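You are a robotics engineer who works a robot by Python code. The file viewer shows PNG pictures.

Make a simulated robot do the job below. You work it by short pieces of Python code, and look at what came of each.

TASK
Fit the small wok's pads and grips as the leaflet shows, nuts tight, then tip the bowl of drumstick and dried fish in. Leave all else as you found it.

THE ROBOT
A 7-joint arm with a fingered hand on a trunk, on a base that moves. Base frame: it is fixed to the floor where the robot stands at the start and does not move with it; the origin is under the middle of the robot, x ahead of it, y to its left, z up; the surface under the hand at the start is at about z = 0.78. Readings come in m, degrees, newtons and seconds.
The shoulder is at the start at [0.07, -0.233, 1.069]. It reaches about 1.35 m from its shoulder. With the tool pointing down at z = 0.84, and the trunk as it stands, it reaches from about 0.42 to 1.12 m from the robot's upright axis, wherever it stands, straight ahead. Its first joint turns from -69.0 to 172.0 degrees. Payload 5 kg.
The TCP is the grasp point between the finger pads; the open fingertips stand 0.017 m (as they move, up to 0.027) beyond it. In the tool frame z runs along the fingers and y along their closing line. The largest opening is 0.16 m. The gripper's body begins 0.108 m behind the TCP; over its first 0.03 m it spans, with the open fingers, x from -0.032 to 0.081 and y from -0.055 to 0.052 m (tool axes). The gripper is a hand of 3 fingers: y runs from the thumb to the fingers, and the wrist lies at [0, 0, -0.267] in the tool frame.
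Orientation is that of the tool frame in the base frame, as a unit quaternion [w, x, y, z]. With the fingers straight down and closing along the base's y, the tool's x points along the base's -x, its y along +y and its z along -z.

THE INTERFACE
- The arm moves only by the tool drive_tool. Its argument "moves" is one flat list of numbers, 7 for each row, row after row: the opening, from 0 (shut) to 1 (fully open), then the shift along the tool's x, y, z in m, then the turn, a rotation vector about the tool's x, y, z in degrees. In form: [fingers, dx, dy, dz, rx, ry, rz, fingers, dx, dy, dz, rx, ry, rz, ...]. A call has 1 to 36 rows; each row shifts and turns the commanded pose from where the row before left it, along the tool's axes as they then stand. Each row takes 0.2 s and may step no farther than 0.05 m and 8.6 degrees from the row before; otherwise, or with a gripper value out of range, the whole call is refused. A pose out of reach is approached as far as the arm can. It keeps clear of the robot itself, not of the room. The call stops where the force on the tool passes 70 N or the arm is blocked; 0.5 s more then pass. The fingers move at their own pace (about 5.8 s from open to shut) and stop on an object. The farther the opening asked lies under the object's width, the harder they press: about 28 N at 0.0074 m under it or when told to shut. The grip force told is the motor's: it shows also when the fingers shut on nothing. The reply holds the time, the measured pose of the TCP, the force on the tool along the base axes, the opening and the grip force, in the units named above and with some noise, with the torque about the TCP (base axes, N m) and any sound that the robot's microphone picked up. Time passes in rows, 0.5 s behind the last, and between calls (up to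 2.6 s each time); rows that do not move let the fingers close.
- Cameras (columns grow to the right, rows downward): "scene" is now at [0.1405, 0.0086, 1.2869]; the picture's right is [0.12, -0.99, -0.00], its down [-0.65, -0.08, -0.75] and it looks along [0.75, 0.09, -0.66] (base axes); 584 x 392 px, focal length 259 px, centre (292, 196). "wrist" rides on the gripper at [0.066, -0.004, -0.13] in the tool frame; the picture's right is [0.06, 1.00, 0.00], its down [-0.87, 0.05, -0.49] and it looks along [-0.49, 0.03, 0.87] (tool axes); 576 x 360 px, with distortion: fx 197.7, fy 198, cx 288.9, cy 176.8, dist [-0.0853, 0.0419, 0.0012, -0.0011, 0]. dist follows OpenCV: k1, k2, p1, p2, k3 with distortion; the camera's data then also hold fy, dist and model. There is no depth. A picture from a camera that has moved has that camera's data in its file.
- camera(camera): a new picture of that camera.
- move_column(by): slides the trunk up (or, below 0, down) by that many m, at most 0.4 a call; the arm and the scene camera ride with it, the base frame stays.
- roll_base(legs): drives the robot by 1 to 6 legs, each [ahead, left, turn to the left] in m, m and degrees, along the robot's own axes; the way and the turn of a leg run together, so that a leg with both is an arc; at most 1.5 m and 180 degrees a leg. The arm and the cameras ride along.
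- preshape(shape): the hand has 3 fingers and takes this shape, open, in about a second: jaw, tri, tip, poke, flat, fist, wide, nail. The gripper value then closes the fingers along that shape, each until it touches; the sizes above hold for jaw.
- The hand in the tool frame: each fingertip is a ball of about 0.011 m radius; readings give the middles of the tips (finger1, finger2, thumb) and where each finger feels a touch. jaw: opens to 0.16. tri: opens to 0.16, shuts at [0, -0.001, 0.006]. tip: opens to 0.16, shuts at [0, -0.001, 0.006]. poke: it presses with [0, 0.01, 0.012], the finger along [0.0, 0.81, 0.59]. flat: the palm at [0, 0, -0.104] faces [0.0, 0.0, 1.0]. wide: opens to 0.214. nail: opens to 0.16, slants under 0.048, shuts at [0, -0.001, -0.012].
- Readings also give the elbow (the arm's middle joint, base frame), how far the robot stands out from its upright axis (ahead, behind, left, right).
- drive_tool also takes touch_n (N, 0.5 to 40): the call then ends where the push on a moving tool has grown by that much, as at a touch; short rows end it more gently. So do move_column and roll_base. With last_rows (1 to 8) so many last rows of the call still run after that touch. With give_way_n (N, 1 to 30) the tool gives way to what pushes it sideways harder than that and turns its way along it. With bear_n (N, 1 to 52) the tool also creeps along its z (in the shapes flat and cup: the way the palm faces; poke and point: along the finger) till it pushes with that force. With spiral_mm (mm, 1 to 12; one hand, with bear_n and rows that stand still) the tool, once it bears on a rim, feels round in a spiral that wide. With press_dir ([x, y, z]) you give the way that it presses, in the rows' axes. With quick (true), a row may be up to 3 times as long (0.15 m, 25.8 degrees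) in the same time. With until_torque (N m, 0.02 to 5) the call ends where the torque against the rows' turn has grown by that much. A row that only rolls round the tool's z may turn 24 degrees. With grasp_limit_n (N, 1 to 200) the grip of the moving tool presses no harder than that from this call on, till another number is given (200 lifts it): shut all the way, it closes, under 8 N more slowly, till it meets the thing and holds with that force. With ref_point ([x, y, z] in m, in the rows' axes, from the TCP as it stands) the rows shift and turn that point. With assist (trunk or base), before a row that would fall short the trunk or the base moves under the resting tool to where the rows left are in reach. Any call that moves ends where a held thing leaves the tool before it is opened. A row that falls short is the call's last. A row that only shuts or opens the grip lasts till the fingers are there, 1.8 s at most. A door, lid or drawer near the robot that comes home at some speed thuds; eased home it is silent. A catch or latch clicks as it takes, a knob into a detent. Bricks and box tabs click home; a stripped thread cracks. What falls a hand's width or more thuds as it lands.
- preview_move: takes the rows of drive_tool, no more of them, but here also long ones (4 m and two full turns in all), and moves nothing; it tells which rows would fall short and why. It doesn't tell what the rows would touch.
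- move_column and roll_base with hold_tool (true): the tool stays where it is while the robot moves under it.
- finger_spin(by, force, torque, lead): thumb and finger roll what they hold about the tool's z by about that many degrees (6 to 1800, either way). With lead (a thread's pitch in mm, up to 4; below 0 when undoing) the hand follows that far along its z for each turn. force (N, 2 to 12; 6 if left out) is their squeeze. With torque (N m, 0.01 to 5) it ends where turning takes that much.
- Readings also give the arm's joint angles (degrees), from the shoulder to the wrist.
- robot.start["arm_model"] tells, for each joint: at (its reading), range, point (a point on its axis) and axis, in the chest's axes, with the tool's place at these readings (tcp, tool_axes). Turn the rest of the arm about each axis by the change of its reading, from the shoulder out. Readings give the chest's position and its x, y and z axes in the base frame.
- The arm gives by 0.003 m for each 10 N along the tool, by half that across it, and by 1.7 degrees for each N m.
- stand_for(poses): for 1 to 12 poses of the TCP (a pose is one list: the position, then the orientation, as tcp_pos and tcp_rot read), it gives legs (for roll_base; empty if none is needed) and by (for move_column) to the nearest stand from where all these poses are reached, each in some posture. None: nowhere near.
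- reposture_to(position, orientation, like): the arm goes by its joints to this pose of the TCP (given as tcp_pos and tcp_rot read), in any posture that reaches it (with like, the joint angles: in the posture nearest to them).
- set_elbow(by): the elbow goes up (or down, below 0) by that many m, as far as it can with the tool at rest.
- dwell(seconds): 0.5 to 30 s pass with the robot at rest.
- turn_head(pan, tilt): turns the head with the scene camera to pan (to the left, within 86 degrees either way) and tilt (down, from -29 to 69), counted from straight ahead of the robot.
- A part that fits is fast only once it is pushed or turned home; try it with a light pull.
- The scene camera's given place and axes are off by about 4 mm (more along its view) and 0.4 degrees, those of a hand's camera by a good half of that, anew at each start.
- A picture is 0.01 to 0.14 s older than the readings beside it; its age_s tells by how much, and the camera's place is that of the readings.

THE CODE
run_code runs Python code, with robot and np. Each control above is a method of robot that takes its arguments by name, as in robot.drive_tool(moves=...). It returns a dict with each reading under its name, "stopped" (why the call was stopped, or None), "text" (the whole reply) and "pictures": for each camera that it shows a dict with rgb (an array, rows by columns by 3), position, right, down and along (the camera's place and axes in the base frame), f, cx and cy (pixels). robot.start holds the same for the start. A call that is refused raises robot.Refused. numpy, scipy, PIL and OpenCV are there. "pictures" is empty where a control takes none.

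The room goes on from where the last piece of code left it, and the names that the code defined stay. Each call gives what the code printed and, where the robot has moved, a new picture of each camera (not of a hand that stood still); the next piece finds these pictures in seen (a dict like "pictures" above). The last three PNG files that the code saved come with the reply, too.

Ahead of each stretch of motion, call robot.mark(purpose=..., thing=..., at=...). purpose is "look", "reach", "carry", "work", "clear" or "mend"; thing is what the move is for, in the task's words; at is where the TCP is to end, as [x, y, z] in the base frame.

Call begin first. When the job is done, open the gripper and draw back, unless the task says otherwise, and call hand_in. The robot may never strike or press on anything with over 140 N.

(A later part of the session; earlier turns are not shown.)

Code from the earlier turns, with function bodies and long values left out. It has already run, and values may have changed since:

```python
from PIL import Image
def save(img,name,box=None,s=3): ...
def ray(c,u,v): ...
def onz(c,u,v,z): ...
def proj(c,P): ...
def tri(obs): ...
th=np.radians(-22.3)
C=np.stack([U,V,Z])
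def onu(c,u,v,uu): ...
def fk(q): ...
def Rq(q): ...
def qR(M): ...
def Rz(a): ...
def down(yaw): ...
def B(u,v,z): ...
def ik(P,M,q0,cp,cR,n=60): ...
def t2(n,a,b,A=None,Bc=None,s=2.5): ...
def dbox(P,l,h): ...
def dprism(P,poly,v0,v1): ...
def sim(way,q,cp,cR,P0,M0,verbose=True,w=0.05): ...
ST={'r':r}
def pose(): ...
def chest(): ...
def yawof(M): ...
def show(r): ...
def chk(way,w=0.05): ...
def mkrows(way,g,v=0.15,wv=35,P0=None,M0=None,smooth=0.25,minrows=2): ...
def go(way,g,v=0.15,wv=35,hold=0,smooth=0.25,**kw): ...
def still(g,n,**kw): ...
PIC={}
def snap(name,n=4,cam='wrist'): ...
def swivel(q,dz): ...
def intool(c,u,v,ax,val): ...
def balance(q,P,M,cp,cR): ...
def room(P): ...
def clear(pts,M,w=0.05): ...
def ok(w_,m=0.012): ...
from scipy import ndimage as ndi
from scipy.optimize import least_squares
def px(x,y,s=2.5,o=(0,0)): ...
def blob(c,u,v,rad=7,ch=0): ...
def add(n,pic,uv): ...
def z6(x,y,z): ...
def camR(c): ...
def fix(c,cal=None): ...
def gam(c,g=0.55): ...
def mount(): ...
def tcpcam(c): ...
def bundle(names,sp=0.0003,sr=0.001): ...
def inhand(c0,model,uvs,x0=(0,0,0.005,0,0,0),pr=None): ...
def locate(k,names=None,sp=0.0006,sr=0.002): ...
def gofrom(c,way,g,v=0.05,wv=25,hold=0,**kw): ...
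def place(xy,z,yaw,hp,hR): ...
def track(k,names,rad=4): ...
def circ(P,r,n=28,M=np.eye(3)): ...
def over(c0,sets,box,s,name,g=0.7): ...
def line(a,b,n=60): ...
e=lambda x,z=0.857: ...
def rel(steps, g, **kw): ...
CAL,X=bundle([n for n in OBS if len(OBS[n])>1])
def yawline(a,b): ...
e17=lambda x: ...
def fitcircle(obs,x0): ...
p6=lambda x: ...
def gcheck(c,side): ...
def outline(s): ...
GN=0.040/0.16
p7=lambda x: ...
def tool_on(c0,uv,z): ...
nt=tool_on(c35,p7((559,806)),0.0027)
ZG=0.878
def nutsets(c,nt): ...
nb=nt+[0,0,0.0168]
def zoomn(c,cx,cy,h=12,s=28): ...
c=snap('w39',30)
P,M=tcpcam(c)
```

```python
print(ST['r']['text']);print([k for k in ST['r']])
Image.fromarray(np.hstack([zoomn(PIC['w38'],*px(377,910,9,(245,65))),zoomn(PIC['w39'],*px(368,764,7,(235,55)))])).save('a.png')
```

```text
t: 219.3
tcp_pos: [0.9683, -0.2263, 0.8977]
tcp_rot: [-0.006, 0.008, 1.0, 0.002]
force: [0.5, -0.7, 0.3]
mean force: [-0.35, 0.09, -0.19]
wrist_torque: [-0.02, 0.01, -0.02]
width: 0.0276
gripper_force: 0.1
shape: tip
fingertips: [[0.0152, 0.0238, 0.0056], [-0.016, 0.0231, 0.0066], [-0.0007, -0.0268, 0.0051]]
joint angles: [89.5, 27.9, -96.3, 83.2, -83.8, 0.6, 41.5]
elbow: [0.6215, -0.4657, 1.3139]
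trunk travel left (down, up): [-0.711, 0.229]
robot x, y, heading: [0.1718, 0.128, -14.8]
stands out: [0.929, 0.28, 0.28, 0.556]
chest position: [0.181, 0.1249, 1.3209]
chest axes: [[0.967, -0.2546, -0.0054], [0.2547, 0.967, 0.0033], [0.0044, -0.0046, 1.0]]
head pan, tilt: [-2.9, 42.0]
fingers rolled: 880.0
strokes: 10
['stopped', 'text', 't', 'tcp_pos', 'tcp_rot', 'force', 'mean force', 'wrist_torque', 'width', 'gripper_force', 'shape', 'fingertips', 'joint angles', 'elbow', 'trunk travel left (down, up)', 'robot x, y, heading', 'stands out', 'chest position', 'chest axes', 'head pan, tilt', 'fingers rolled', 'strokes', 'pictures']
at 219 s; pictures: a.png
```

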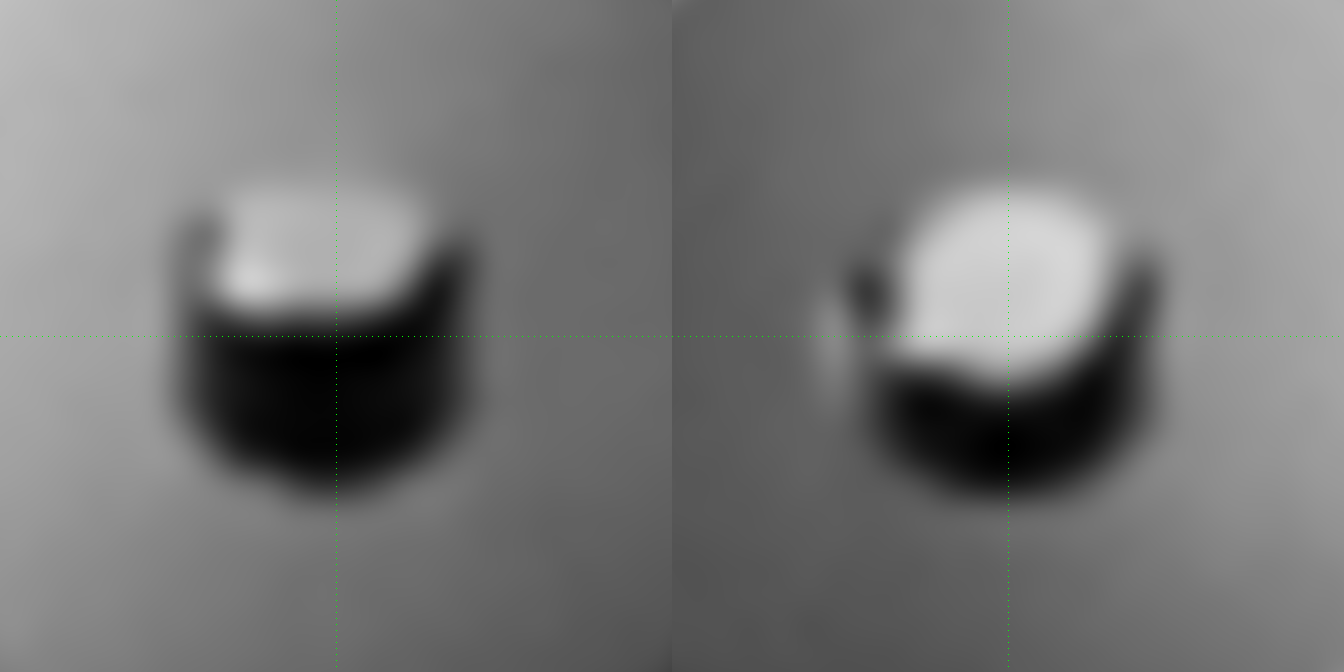

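```python
show(robot.finger_spin(by=360,force=6,lead=1.5,torque=0.15))
c=snap('w40',30);P,M=tcpcam(c);print(C@P)
over(c,[circ(X['Lp2'],0.003),line(X['Lg1'],X['Lg2'],20)]+nutsets(c,nt),(205,55,385,215),6,'a.png',0.7)
```

```text
t 248.6 uvz [0.981  0.1578 0.8981] yaw 9.6 zax [-0.015 -0.006 -1.   ] F [-0.1 -0.6 -0.1] T [0.01 0.02 0.01] w 0.026 g 0.1 q [91.2, 27.7, -98.7, 83.6, -82.7, 2.2, 53.9] elb [ 0.76 -0.19  1.32] stop the twist at the wrist rose to the torque asked for
    mean force: [-0.84, -0.44, -0.07]
    fingertips: [[0.0145, 0.0205, 0.0059], [-0.0151, 0.0245, 0.0055], [-0.0003, -0.0249, 0.0049]]
    touch: [-, -, [-0.0017, -0.0144, 0.0049]]
    fingers rolled: 248.0
    strokes: 5
    stopped: the twist at the wrist rose to the torque asked for
[0.9801 0.1572 0.899 ]
at 249 s; pictures: scene, wrist, a.png
```

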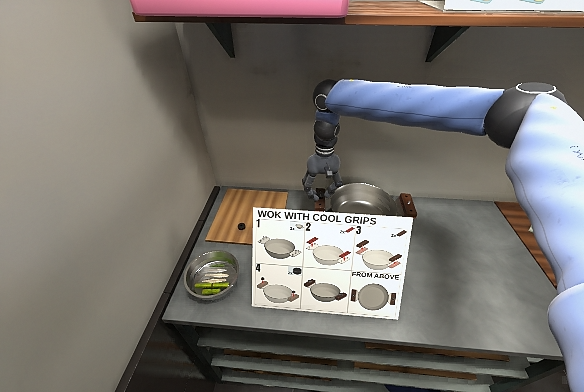

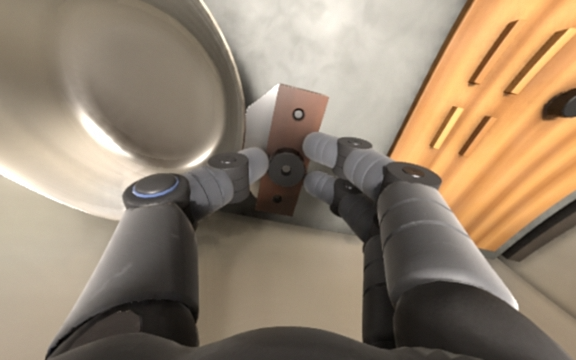

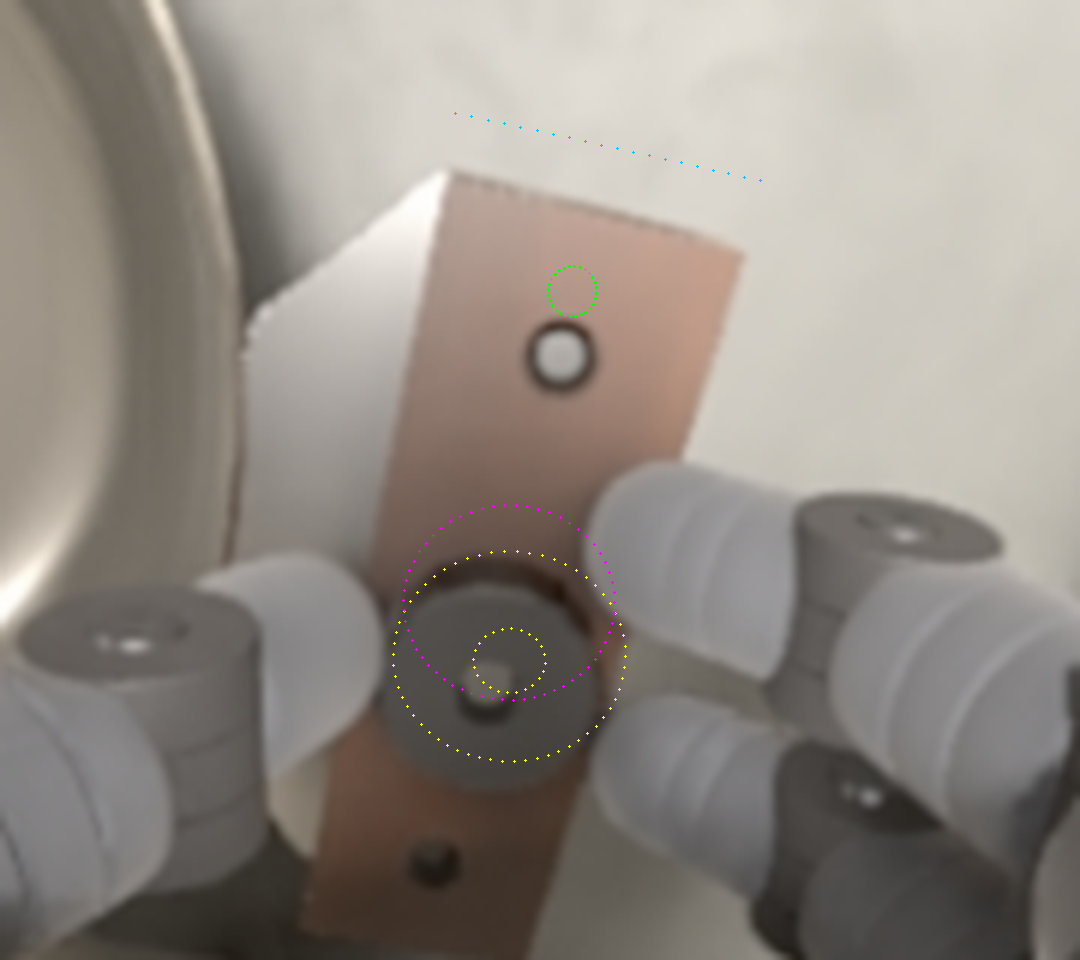

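```python
def earfit(c0,pts):
    # pts: (along, across, z) in the ear's frame -> pixel
    c=fix(c0)
    def W(x,m): return B(x[0],x[1],0)+Rz(np.degrees(th)+x[2])@np.array(m)
    s=least_squares(lambda x:np.ravel([proj(c,W(x,m))[0]-uv for m,uv in pts]),[0.98,C[1]@tcpcam(c0)[0],2],x_scale=[0.001,0.001,1])
    print('ear',s.x,np.round(s.fun,1));return s.x
def nutz(c0,e,uv):
    c=fix(c0);s=least_squares(lambda z:proj(c,B(e[0],e[1],z[0]))[0]-uv,[0.895]);print('nut top z',s.x,np.round(s.fun,1));return s.x[0]
q6=lambda x,y:px(x,y,6,(205,55))
e40=earfit(PIC['w40'],[((-0.038,0,0.8722),q6(561,354)),((-0.038,0,ZG),q6(561,358)),((0.038,0,ZG),q6(435,864)),((-0.055,0.018,ZG),q6(745,255)),((0.055,-0.018,ZG),q6(304,925))])
nutz(PIC['w40'],e40,q6(487,692))
q7=lambda x,y:px(x,y,7,(235,55))
e39=earfit(PIC['w39'],[((-0.038,0,0.8722),q7(512,384)),((-0.038,0,ZG),q7(511,387)),((0.038,0,ZG),q7(238,959)),((-0.055,0.018,ZG),q7(746,311)),((0.055,0.018,ZG),q7(318,1097))])
nutz(PIC['w39'],e39,q7(368,764))
q9=lambda x,y:px(x,y,9,(245,65))
for k,a,b in (('w38',(406,369),(376,911)),('w37',(432,357),(404,900))):
    pp=C@onz(fix(PIC[k]),*q9(*a),0.8722);nutz(PIC[k],[pp[0]+0.038,pp[1]+0.001],q9(*b))
Image.fromarray(np.hstack([zoomn(PIC['w39'],*q7(368,764)),zoomn(PIC['w40'],*q6(487,692))])).save('a.png')
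save(gam(PIC['w39'],0.5),'b.png',(490,125,565,190),14)
```

```text
ear [ 0.9845  0.1578 -0.0381] [-0.1 -0.4  0.2  0.4  0.3 -0.4 -0.   0.1 -0.3  0.3]
nut top z [0.8948] [0.6 0. ]
ear [0.9787 0.1585 0.5245] [-0.5 -0.5  0.3  0.5  0.3 -0.6 -0.   0.2 -0.   0.2]
nut top z [0.8954] [-0.8 -0. ]
nut top z [0.8986] [0. 0.]
nut top z [0.8992] [-0.4  0. ]
at 249 s; pictures: a.png, b.png
```

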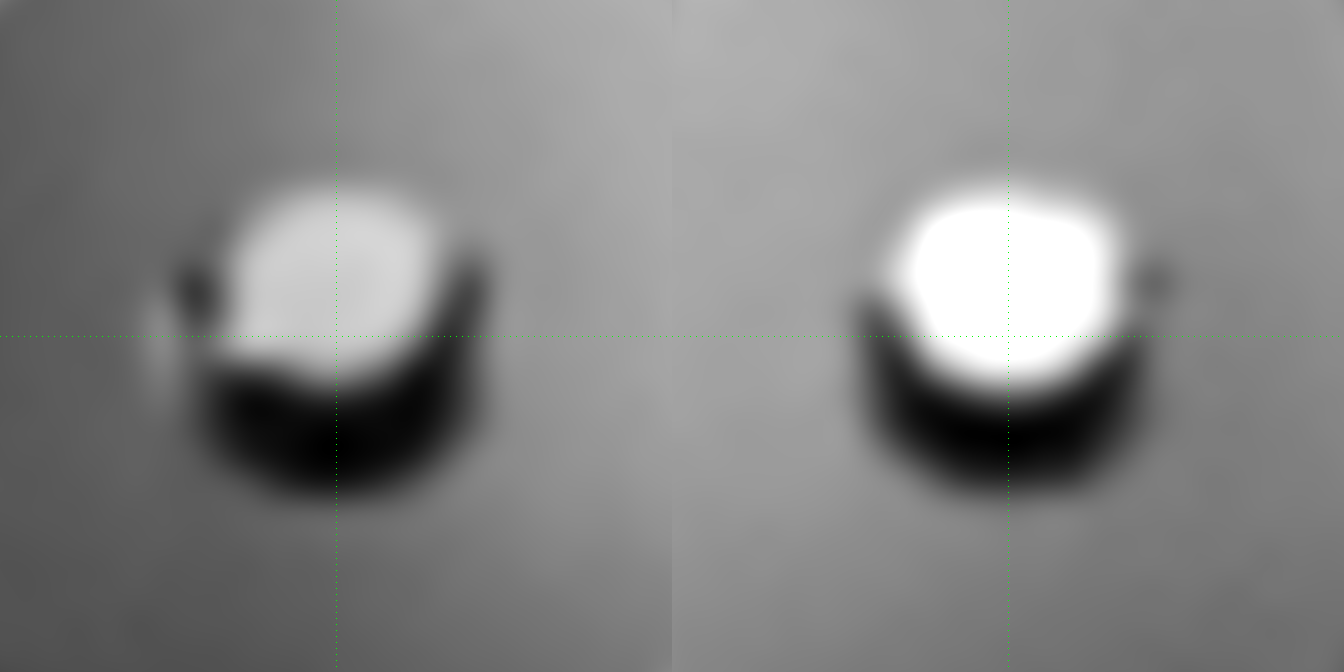

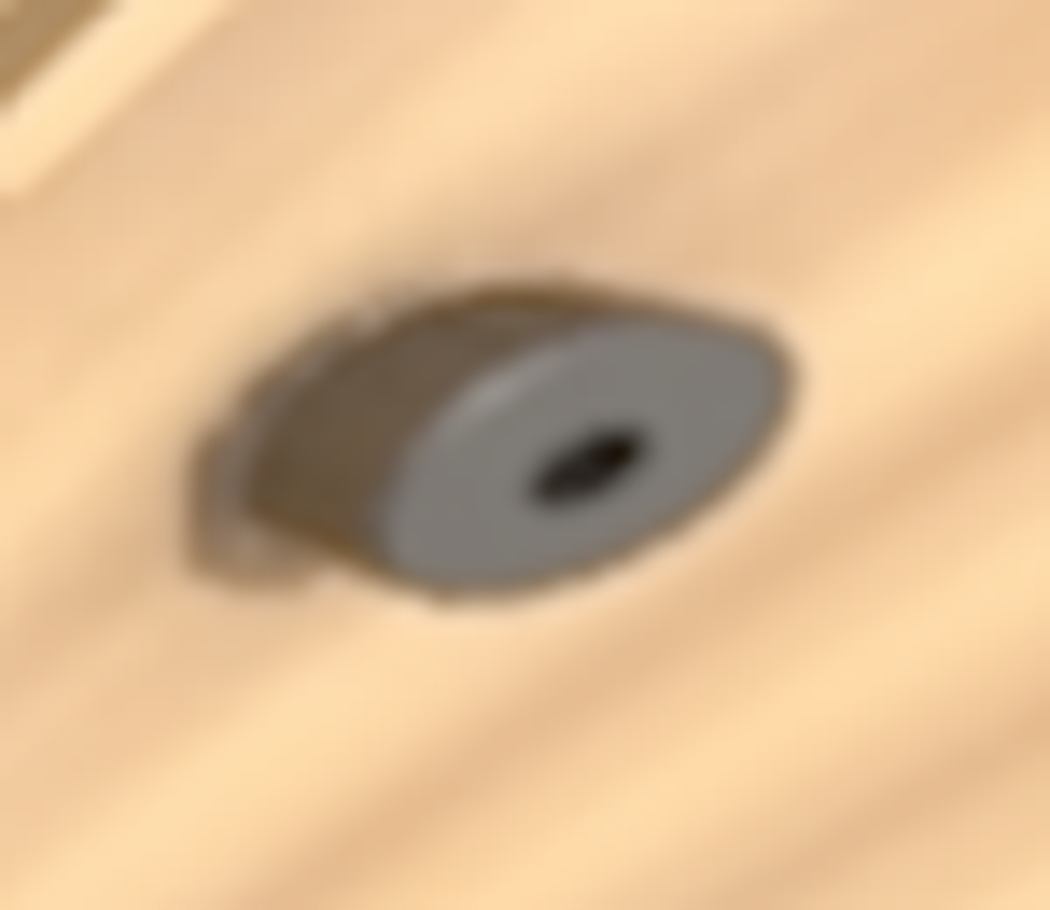

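```python
robot.mark(purpose="work",thing="first nut, nip it tight",at=list(B(e40[0],e40[1],0.8975)))
nc=np.array([0.0005,0.0018,0.0027])
tg=place(B(e40[0],e40[1],0),0.8948,10,nc,np.eye(3))
gofrom(PIC['w40'],[tg],0.027/0.16,v=0.02)
still(0.0,3,grasp_limit_n=16)
r=show(robot.drive_tool(moves=[0,0,0,0,0,0,1.5]*16,ref_point=[float(x) for x in nc],until_torque=0.3))
c=snap('w41',20);P,M=tcpcam(c);print(C@P)
def earsets(e): 
    W=lambda m:B(e[0],e[1],0)+Rz(np.degrees(th)+e[2])@np.array(m)
    return [circ(W((-0.038,0,0.8722)),0.003),np.r_[line(W((-0.055,-0.018,ZG)),W((-0.055,0.018,ZG)),20),line(W((0.055,-0.018,ZG)),W((0.055,0.018,ZG)),20)]]
over(c,earsets(e40)+nutsets(c,nt)[:1],(205,55,385,225),6,'a.png',0.7)
```

```text
t 249.6 uvz [0.9865 0.1573 0.8962] yaw 10.1 zax [-0.001 -0.002 -1.   ] F [ 0.5 -0.1  0.2] T [ 0.01  0.   -0.02] w 0.0276 g 0.1 q [94.5, 27.3, -104.7, 84.3, -78.0, 4.9, 54.4] elb [ 0.75 -0.19  1.35] stop None
    fingertips: [[0.0157, 0.0227, 0.0053], [-0.0151, 0.0245, 0.0055], [-0.0003, -0.0249, 0.0049]]
t 251.1 uvz [0.9865 0.1573 0.8964] yaw 10.2 zax [ 0.  0. -1.] F [-0.5  0.9  0.6] T [ 0.   -0.03 -0.01] w 0.0179 g 16.0 q [94.5, 27.3, -104.7, 84.3, -78.0, 4.8, 54.4] elb [ 0.75 -0.19  1.35] stop None
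    mean force: [0.07, 0.33, 0.76]
    fingertips: [[0.0147, 0.0169, 0.006], [-0.0149, 0.0163, 0.0062], [0.0001, -0.0212, 0.004]]
    touch: [[0.0099, 0.0114, 0.0049], [-0.0107, 0.0112, 0.0068], [-0.0007, -0.0126, 0.0043]]
t 253.8 uvz [0.9865 0.1573 0.8965] yaw 1.9 zax [ 0.004  0.001 -1.   ] F [ 0.5 -0.8 -0.1] T [ 0.   -0.01  0.27] w 0.0175 g 15.8 q [100.4, 25.8, -115.0, 86.0, -70.1, 10.2, 65.7] elb [ 0.75 -0.18  1.39] stop stopped in row 7: the torque grew by the amount asked; the commanded pose is now the measured one
    fingertips: [[0.0152, 0.0166, 0.0058], [-0.0149, 0.0163, 0.0062], [0.0001, -0.0212, 0.004]]
    touch: [[0.01, 0.0109, 0.0061], [-0.0099, 0.012, 0.0081], [0.0019, -0.0117, 0.0038]]
    stopped in row 7: the torque grew by the amount asked; the commanded pose is now the measured one
[0.9857 0.1575 0.8972]
at 254 s; pictures: scene, wrist, a.png
```

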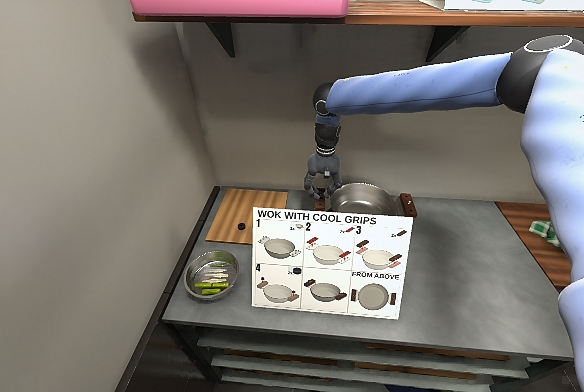

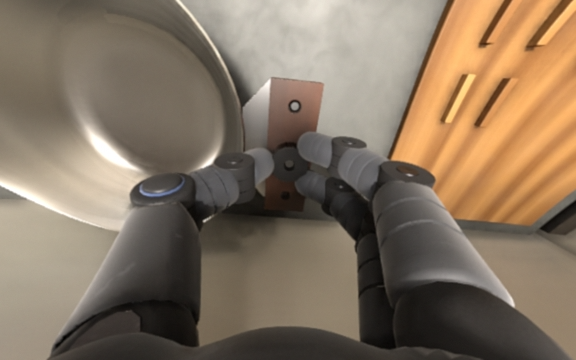

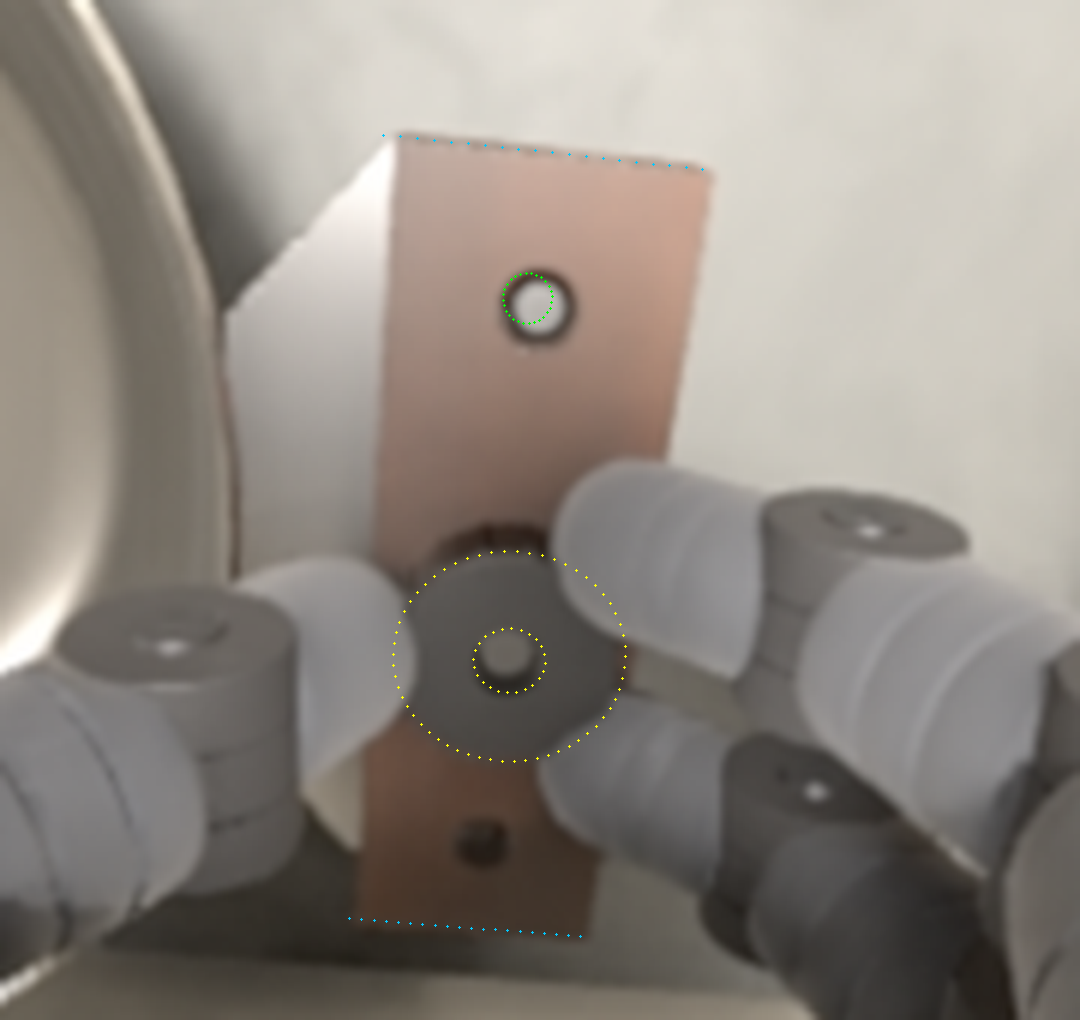

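```python
r=show(robot.drive_tool(moves=[0,0,0,0,0,0,1.2]*6,ref_point=[float(x) for x in nc],until_torque=0.2,grasp_limit_n=22))
c=snap('w42',20);P,M=tcpcam(c);print(C@P)
over(c,earsets(e40)+nutsets(c,nt)[:1],(205,55,385,225),6,'a.png',0.7)
```

```text
t 255.6 uvz [0.9864 0.1572 0.8964] yaw -4.9 zax [ 0.  0. -1.] F [ 2.3 -1.2  0.6] T [0.05 0.03 0.23] w 0.0175 g 22.4 q [99.8, 26.0, -113.8, 85.9, -71.1, 9.7, 72.1] elb [ 0.75 -0.18  1.39] stop None
    fingertips: [[0.0152, 0.0166, 0.0058], [-0.0149, 0.0163, 0.0062], [0.0001, -0.0212, 0.004]]
    touch: [[0.0096, 0.0106, 0.0062], [-0.0093, 0.0122, 0.0058], [0.0019, -0.0125, 0.0042]]
[0.985  0.1573 0.896 ]
at 256 s; pictures: scene, wrist, a.png
```

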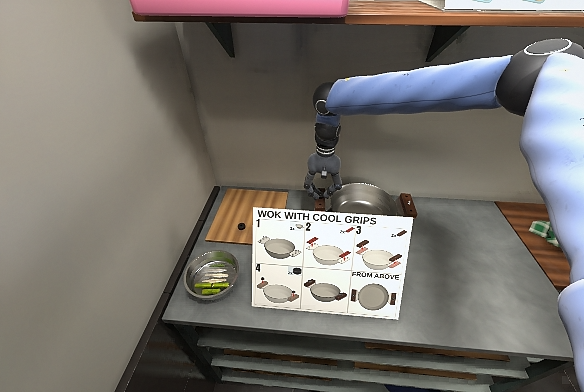

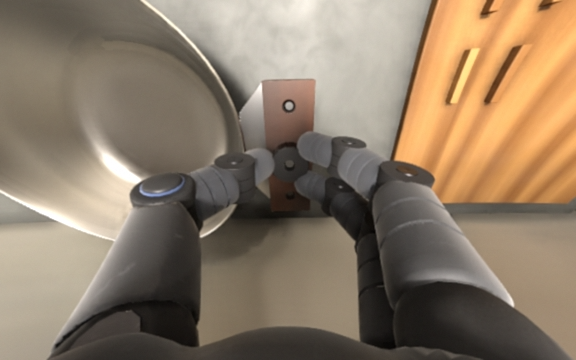

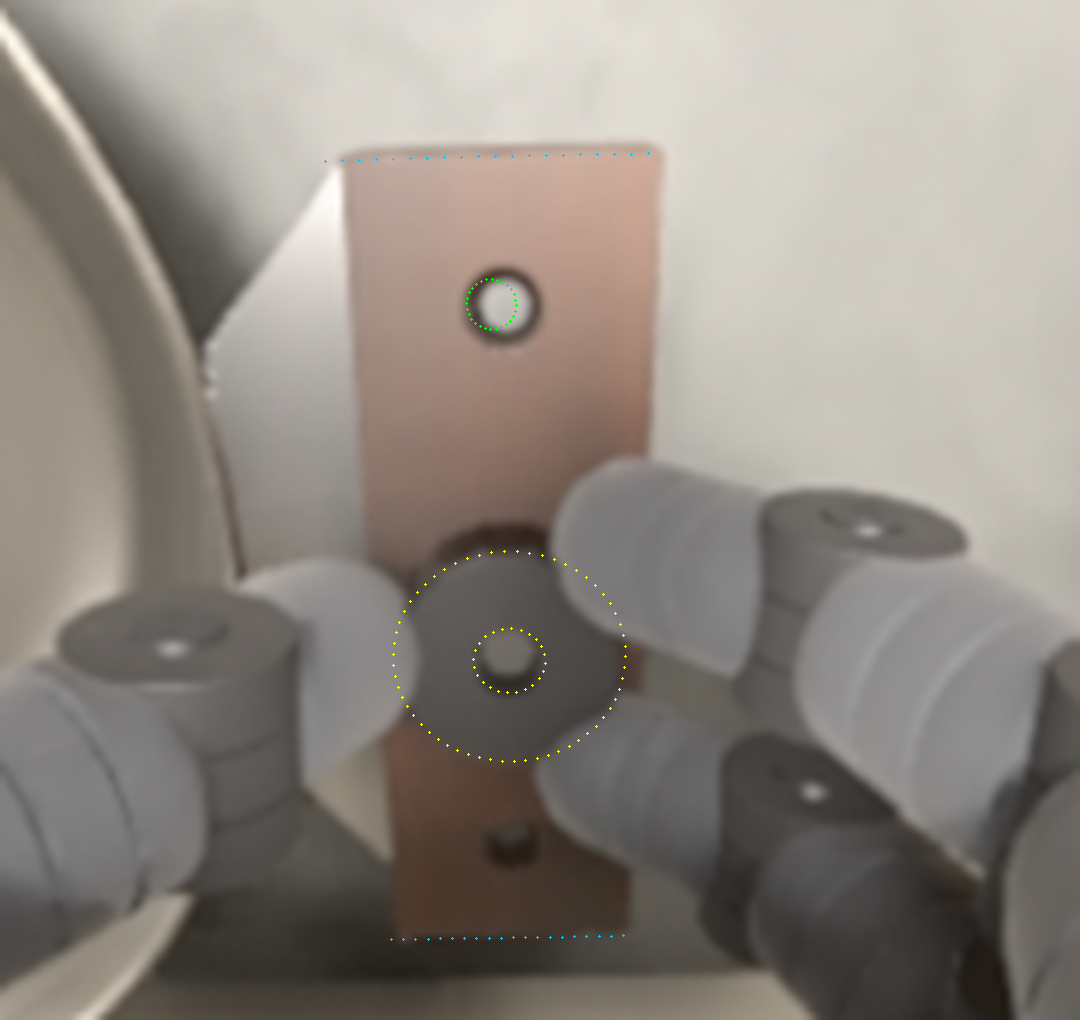

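```python
r=show(robot.drive_tool(moves=[0,0,0,0,0,0,1.5]*8+[0,0,0,0,0,0,0]*3,ref_point=[float(x) for x in nc],until_torque=0.25))
c=snap('w43',20);P,M=tcpcam(c);print(C@P)
over(c,earsets(e40)+nutsets(c,nt)[:1],(205,55,385,225),6,'a.png',0.7)
Image.fromarray(np.hstack([zoomn(PIC[k],289,160,24,10) for k in ('w41','w42','w43')])).save('b.png')
```

```text
t 258.3 uvz [0.9861 0.1571 0.8963] yaw -17.0 zax [ 0.006  0.004 -1.   ] F [-0.   0.6  0.8] T [0.06 0.05 0.38] w 0.0174 g 22.1 q [100.0, 26.1, -114.2, 86.2, -70.5, 9.6, 84.5] elb [ 0.75 -0.18  1.39] stop None
    mean force: [-0.16, -0.97, 0.21]
    fingertips: [[0.0152, 0.0166, 0.0058], [-0.0149, 0.0163, 0.0062], [0.0001, -0.0212, 0.004]]
    touch: [[0.0096, 0.0117, 0.006], [-0.0091, 0.0123, 0.0058], [0.0014, -0.0122, 0.004]]
[0.9848 0.157  0.8963]
at 258 s; pictures: scene, wrist, a.png, b.png
```

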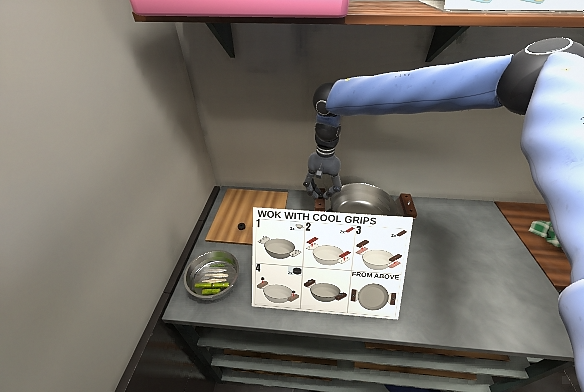

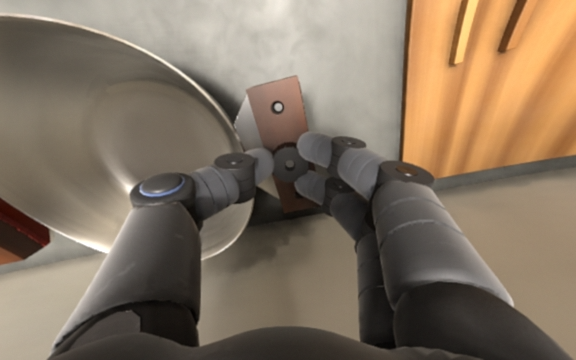

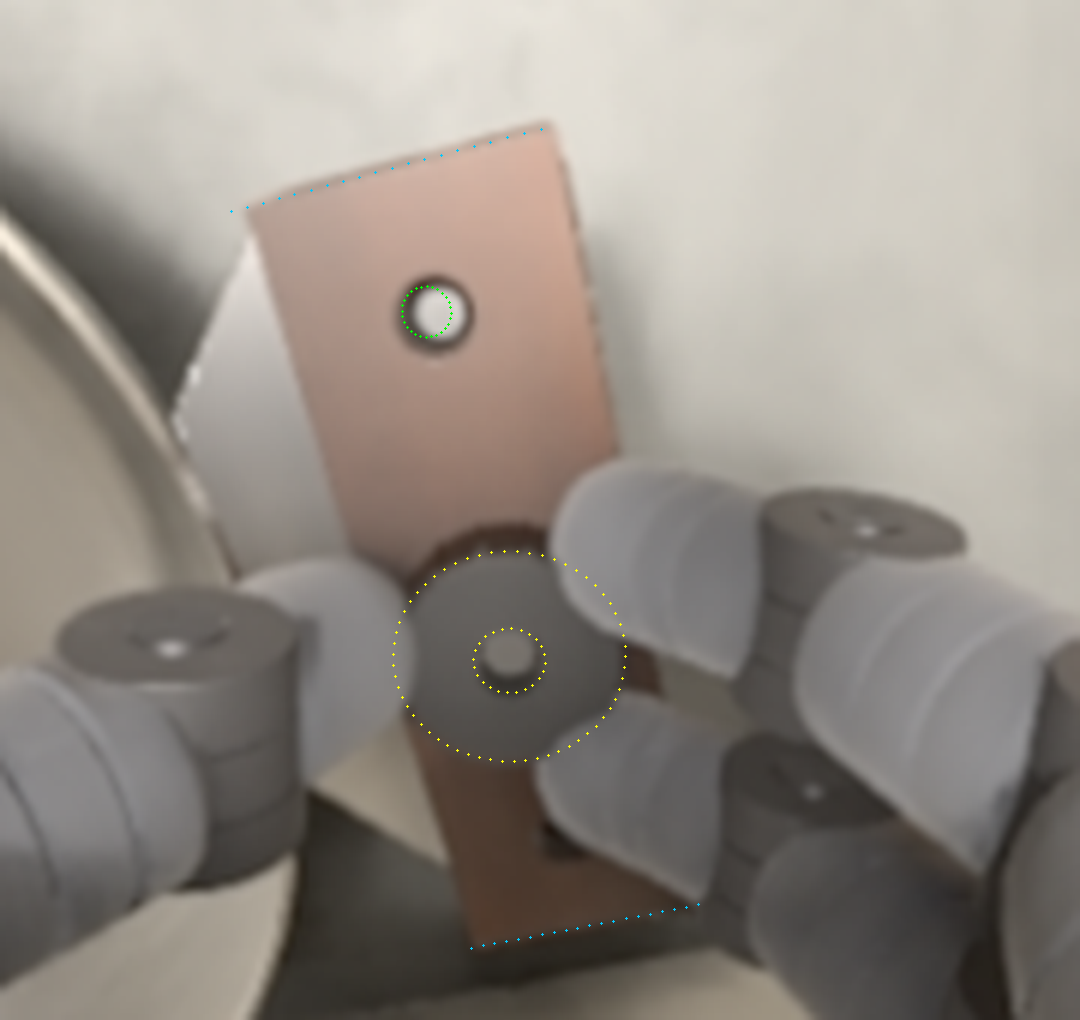

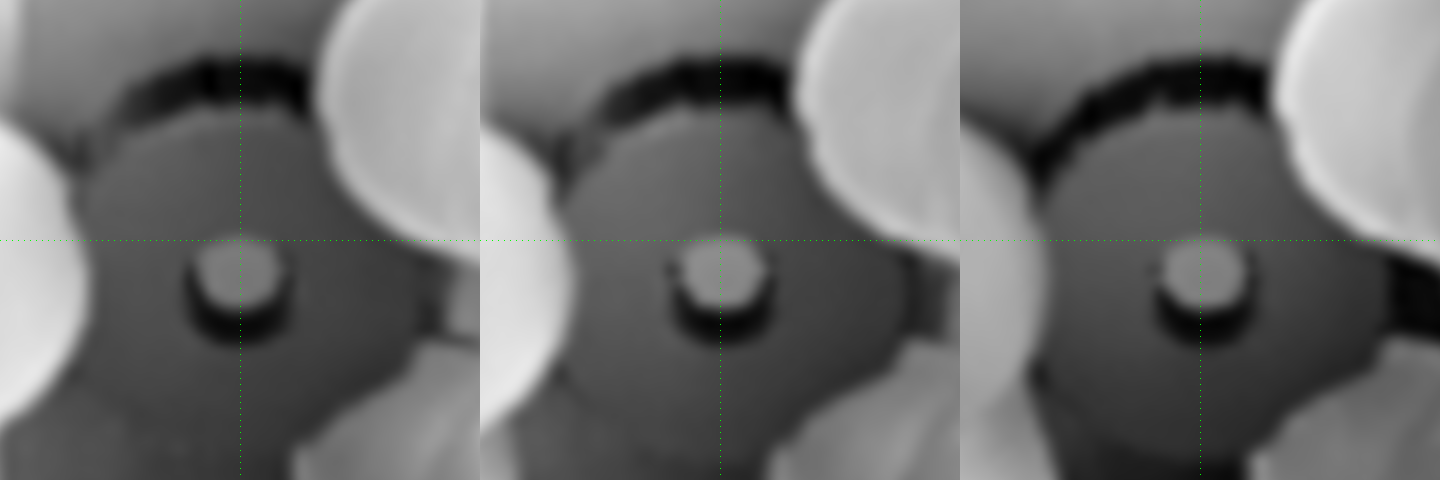

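```python
r=show(robot.drive_tool(moves=[0,0,0,0,0,0,2]*11+[0,0,0,0,0,0,0]*2,ref_point=[float(x) for x in nc],until_torque=0.22))
c=snap('w44',20);P,M=tcpcam(c);print(C@P)
over(c,earsets(e40)+nutsets(c,nt)[:1],(205,55,385,225),6,'a.png',0.7)
Image.fromarray(np.hstack([zoomn(PIC[k],289,160,24,10) for k in ('w42','w43','w44')])).save('b.png')
```

```text
t 261.0 uvz [0.9855 0.1578 0.8958] yaw -38.9 zax [ 0.007  0.003 -1.   ] F [-0.2  2.9  0.2] T [ 0.05 -0.07  0.3 ] w 0.0179 g 22.3 q [100.3, 25.9, -114.7, 86.4, -70.2, 9.8, 106.7] elb [ 0.75 -0.18  1.39] stop None
    mean force: [1.79, 2.02, 0.07]
    fingertips: [[0.0152, 0.014, 0.0061], [-0.0147, 0.0186, 0.0055], [0.0, -0.0197, 0.0035]]
    touch: [[0.0085, 0.0109, 0.0053], [-0.0107, 0.0142, 0.0075], [-0.0012, -0.0112, 0.0044]]
[0.9846 0.1594 0.8968]
at 261 s; pictures: scene, wrist, a.png, b.png
```

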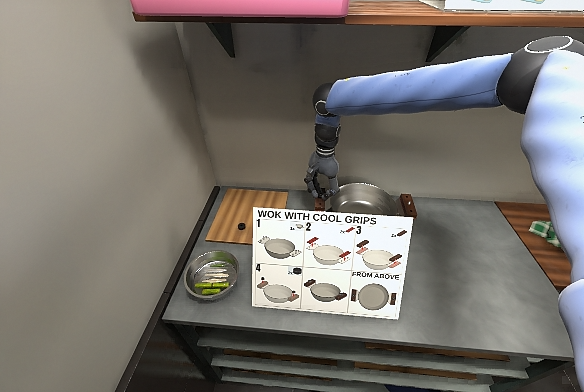

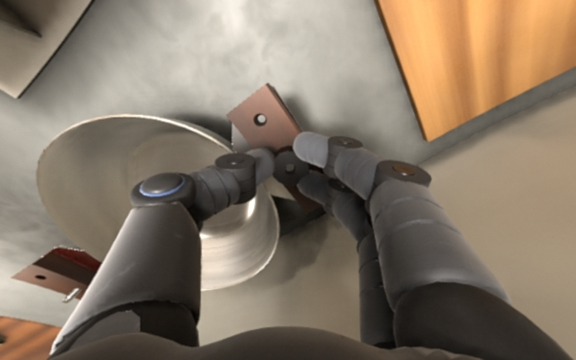

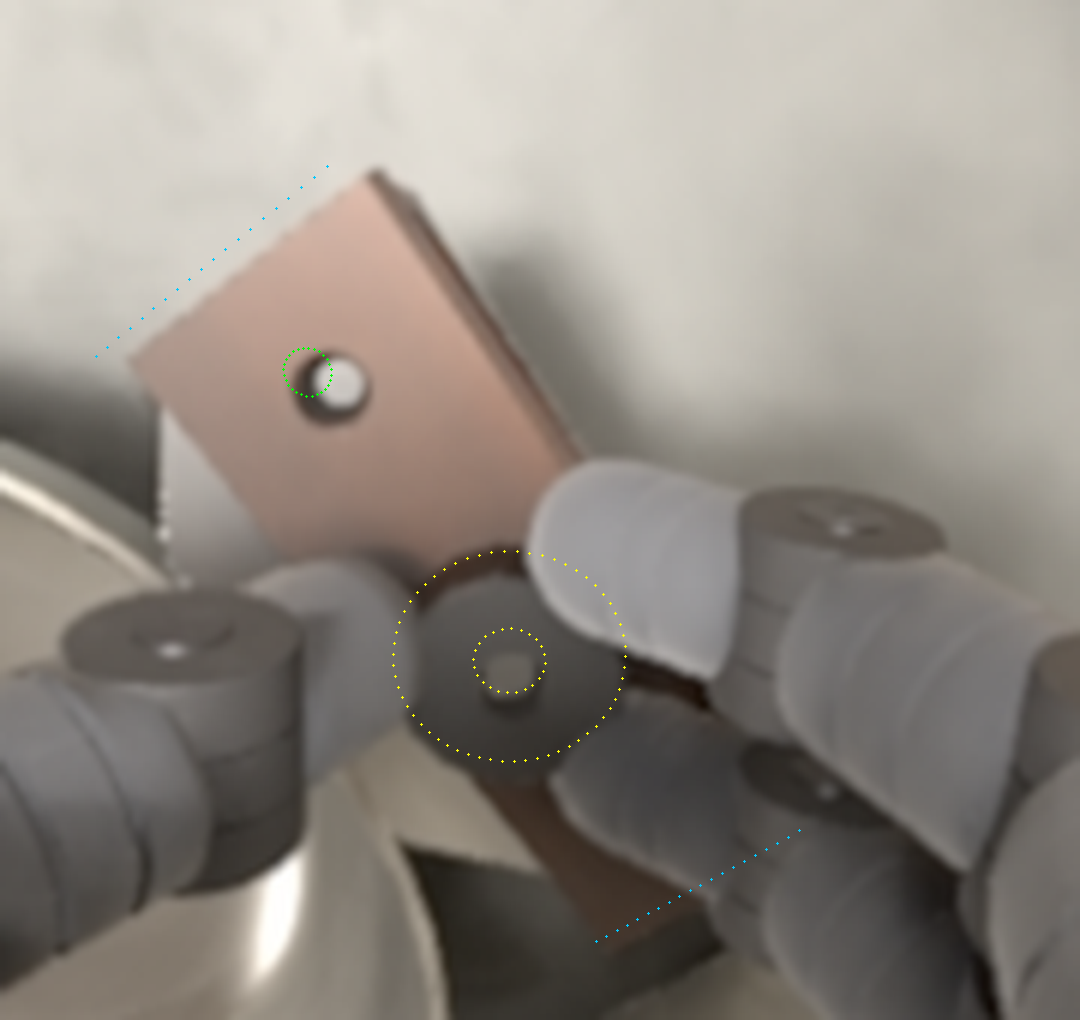

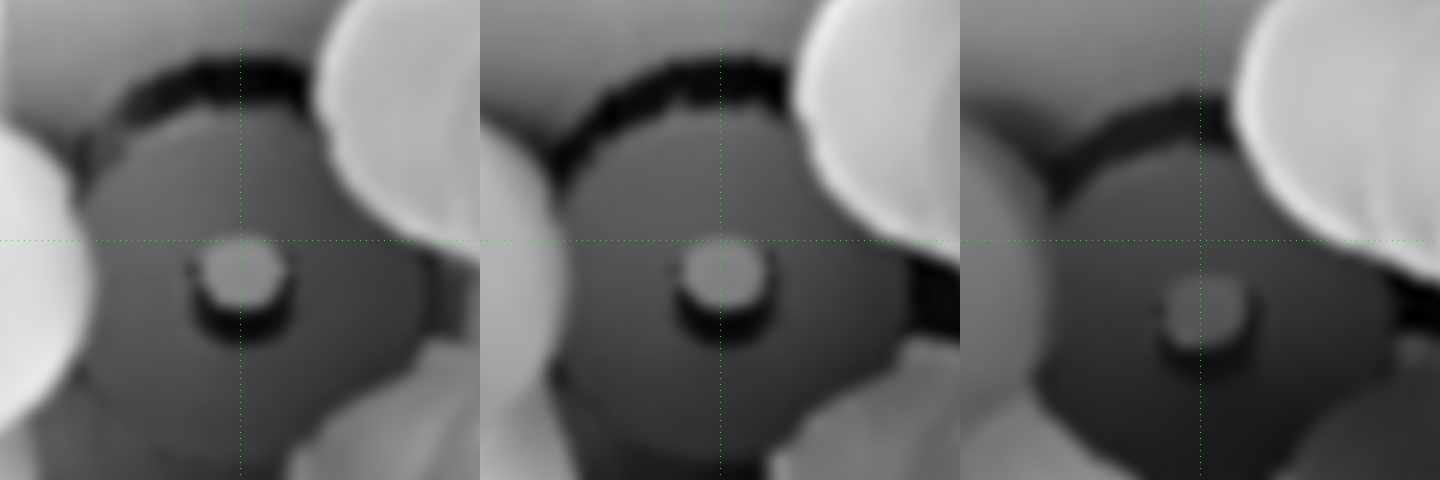

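```python
robot.mark(purpose="clear",thing="first nut",at=list(B(0.985,0.17,0.92)))
still(GN,1)
robot.mark(purpose="reach",thing="second nut",at=list(B(0.8829,0.446,0.811)))
way=[(B(0.985,0.160,0.922),down(-38)),(B(0.97,0.23,0.917),down(-28)),(B(0.89,0.43,0.845),down(0)),(B(0.8829,0.4458,0.829),down(0))]
w_,_=chk(way,0.04)
if ok(w_,0.015):
    go(way,GN,v=0.11,hold=2,smooth=0.15)
    c=snap('w45',8);save(gam(c,0.7),'a.png',(220,110,360,220),9);print(C@tcpcam(c)[0])
```

```text
t 262.5 uvz [0.9843 0.1574 0.8963] yaw -39.5 zax [ 0.006  0.001 -1.   ] F [-0.7 -0.5  0.6] T [-0.01 -0.01  0.05] w 0.0419 g 0.0 q [100.2, 25.9, -114.6, 86.3, -70.4, 9.8, 107.1] elb [ 0.75 -0.18  1.39] stop None
    mean force: [-0.06, 1.22, 0.41]
    fingertips: [[0.0153, 0.0312, 0.0067], [-0.016, 0.0343, 0.0064], [0.0005, -0.0315, 0.0051]]
    touch: [-, [-0.0136, 0.034, 0.0181], -]
[0.985 0.16  0.922] [ 102.   25. -114.   86.  -72.   12.  105.] e0.0000 elb [ 0.75 -0.18  1.4 ] {'shelf': (0.044, 'fore')}
[0.97  0.23  0.917] [ 101.   20. -114.   84.  -71.   12.  100.] e0.0000 elb [ 0.76 -0.12  1.4 ] {'shelf': (0.045, 'fore')}
[0.89  0.43  0.845] [  97.    2. -116.   79.  -66.   11.   85.] e0.0000 elb [0.77 0.05 1.37] {}
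[0.883 0.446 0.829] [  95.    0. -116.   77.  -66.   11.   86.] e0.0000 elb [0.77 0.07 1.35] {}
t 266.5 uvz [0.8854 0.4465 0.829 ] yaw -0.5 zax [-0.003 -0.005 -1.   ] F [ 0.5 -0.3 -0.8] T [-0.   -0.02  0.01] w 0.0389 g 0.1 q [95.9, 0.5, -115.8, 77.8, -66.3, 10.9, 86.3] elb [0.76 0.07 1.35] stop None
    mean force: [0.08, 0.31, 0.0]
    fingertips: [[0.015, 0.0312, 0.0053], [-0.0151, 0.0311, 0.007], [0.0005, -0.0315, 0.0051]]
[0.8848 0.4467 0.8307]
at 267 s; pictures: scene, wrist, a.png
```

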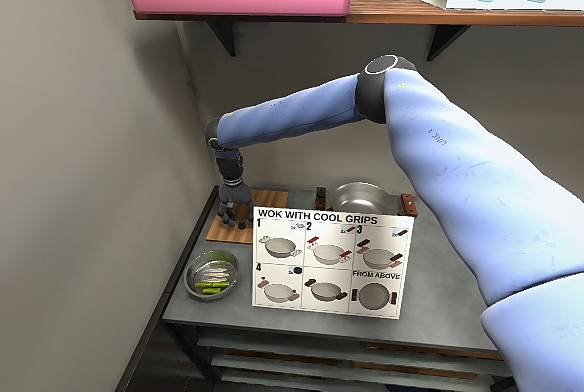

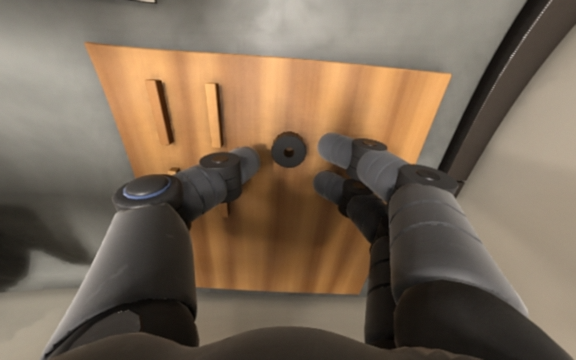

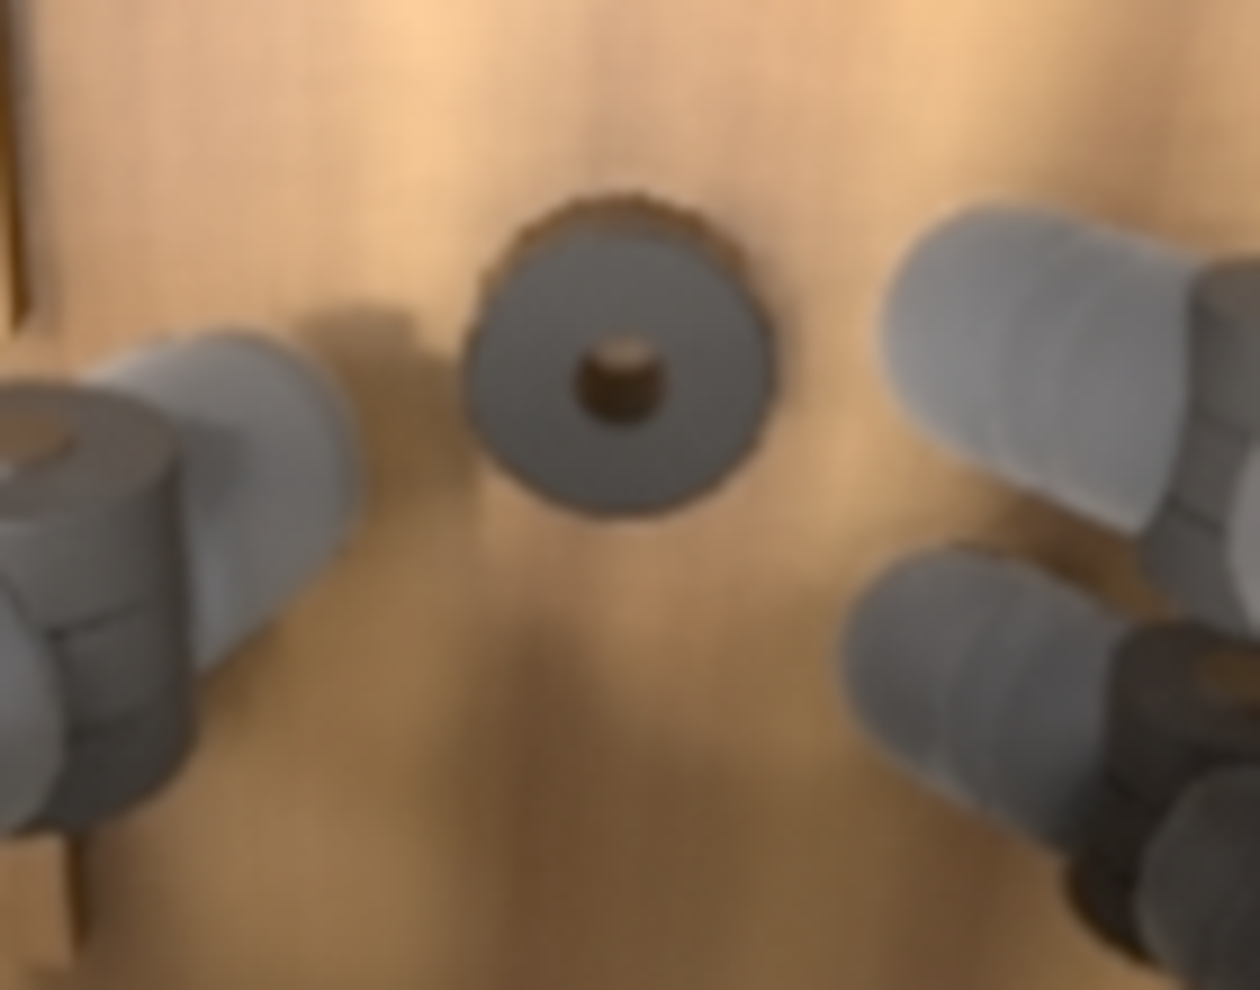

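```python
add('n1c','w45',px(620,379,9,(220,110)))
c45=locate('w45',sp=0.0008);print(C@tcpcam(c45)[0])
r=gofrom(c45,[(B(0.8834,0.4458,0.8120),down(0))],GN,v=0.03,touch_n=3)
still(0.0,4,grasp_limit_n=6)
c=snap('w46',8);save(gam(c,0.7),'a.png',(220,110,360,220),9);print(C@tcpcam(c)[0])
t=ST['r'].get('touch');print(t)
if t and all(isinstance(x,(list,tuple,np.ndarray)) and abs(x[2]-0.0055)<0.003 for x in t):
    robot.mark(purpose="carry",thing="second nut to the right stud",at=list(B(0.977,-0.166,0.903)))
    way=[(B(0.885,0.443,0.845),down(0)),(B(0.955,0.25,0.925),down(0)),(B(0.985,0.05,0.928),down(0)),(B(0.996,-0.166,0.920),down(0))]
    w_,_=chk(way,0.03)
    if ok(w_,0.015):
        r=go(way,0.0,v=0.12,hold=3)
        c=snap('w47',10);save(gam(c,0.7),'b.png',(210,40,370,190),7);print(C@tcpcam(c)[0])
```

```text
locate w45 1 [-0.2  0.4  0.  -0.4 -0.2 -0. ] rms px 0.03615289610029707
[0.8853 0.4465 0.8309]
t 268.2 uvz [0.8816 0.4441 0.8109] yaw 0.2 zax [ 0.004  0.003 -1.   ] F [0.1 0.1 1.7] T [-0.04  0.    0.  ] w 0.0388 g 0.1 q [94.8, 0.6, -116.6, 78.2, -64.6, 9.6, 86.2] elb [0.77 0.07 1.35] stop stopped in row 5: the force on the tool changed by as much as was asked; the commanded pose now lies on the row's line, as far along as the tool got
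    fingertips: [[0.015, 0.0312, 0.0053], [-0.0156, 0.0298, 0.0075], [0.0005, -0.0315, 0.0051]]
    touch: [-, -, [0.0021, -0.0351, 0.0184]]
    stopped in row 5: the force on the tool changed by as much as was asked; the commanded pose now lies on the row's line, as far along as the tool got
t 270.5 uvz [0.8819 0.444  0.8109] yaw 0.2 zax [ 0.003  0.005 -1.   ] F [-0.5  0.3  1.5] T [-0.03 -0.03 -0.03] w 0.0177 g 5.4 q [94.8, 0.6, -116.6, 78.2, -64.5, 9.5, 86.2] elb [0.77 0.07 1.35] stop None
    mean force: [-0.35, -0.3, 1.23]
    fingertips: [[0.0151, 0.0193, 0.006], [-0.0146, 0.0196, 0.0069], [0.0001, -0.0212, 0.0051]]
    touch: [[0.0084, 0.0132, 0.0062], [-0.0103, 0.0124, 0.0059], [0.0003, -0.0124, 0.0068]]
[0.8811 0.4466 0.8109]
[[0.0084, 0.0132, 0.0062], [-0.0103, 0.0124, 0.0059], [0.0003, -0.0124, 0.0068]]
[0.885 0.443 0.845] [  97.    1. -116.   78.  -66.   11.   86.] e0.0000 elb [0.77 0.06 1.37] {}
[0.955 0.25  0.925] [ 104.   18. -118.   87.  -67.   15.   76.] e0.0000 elb [ 0.76 -0.11  1.43] {'shelf': (0.039, 'fore')}
[0.985 0.05  0.928] [ 107.   33. -123.   90.  -66.   14.   63.] e0.0000 elb [ 0.72 -0.25  1.44] {'shelf': (0.036, 'fore')}
[ 0.996 -0.166  0.92 ] [ 111.   47. -130.   87.  -66.   15.   46.] e0.0000 elb [ 0.65 -0.37  1.44] {'shelf': (0.038, 'fore'), 'br2': (0.047, 'w5')}
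t 277.2 uvz [ 0.9982 -0.1665  0.9219] yaw 0.0 zax [-0.004 -0.003 -1.   ] F [-0.1  0.2 -0.7] T [-0.01  0.03  0.  ] w 0.0173 g 6.4 q [109.1, 47.6, -126.2, 87.0, -68.9, 13.6, 45.4] elb [ 0.65 -0.37  1.43] stop None
    mean force: [0.16, -0.25, -0.58]
    fingertips: [[0.0151, 0.0193, 0.006], [-0.0146, 0.0196, 0.0069], [0.0005, -0.0209, 0.0054]]
    touch: [[0.009, 0.0127, 0.0059], [-0.0101, 0.0137, 0.0054], [0.0006, -0.0108, 0.0048]]
[ 0.9968 -0.1657  0.9219]
at 277 s; pictures: scene, wrist, a.png, b.png
```

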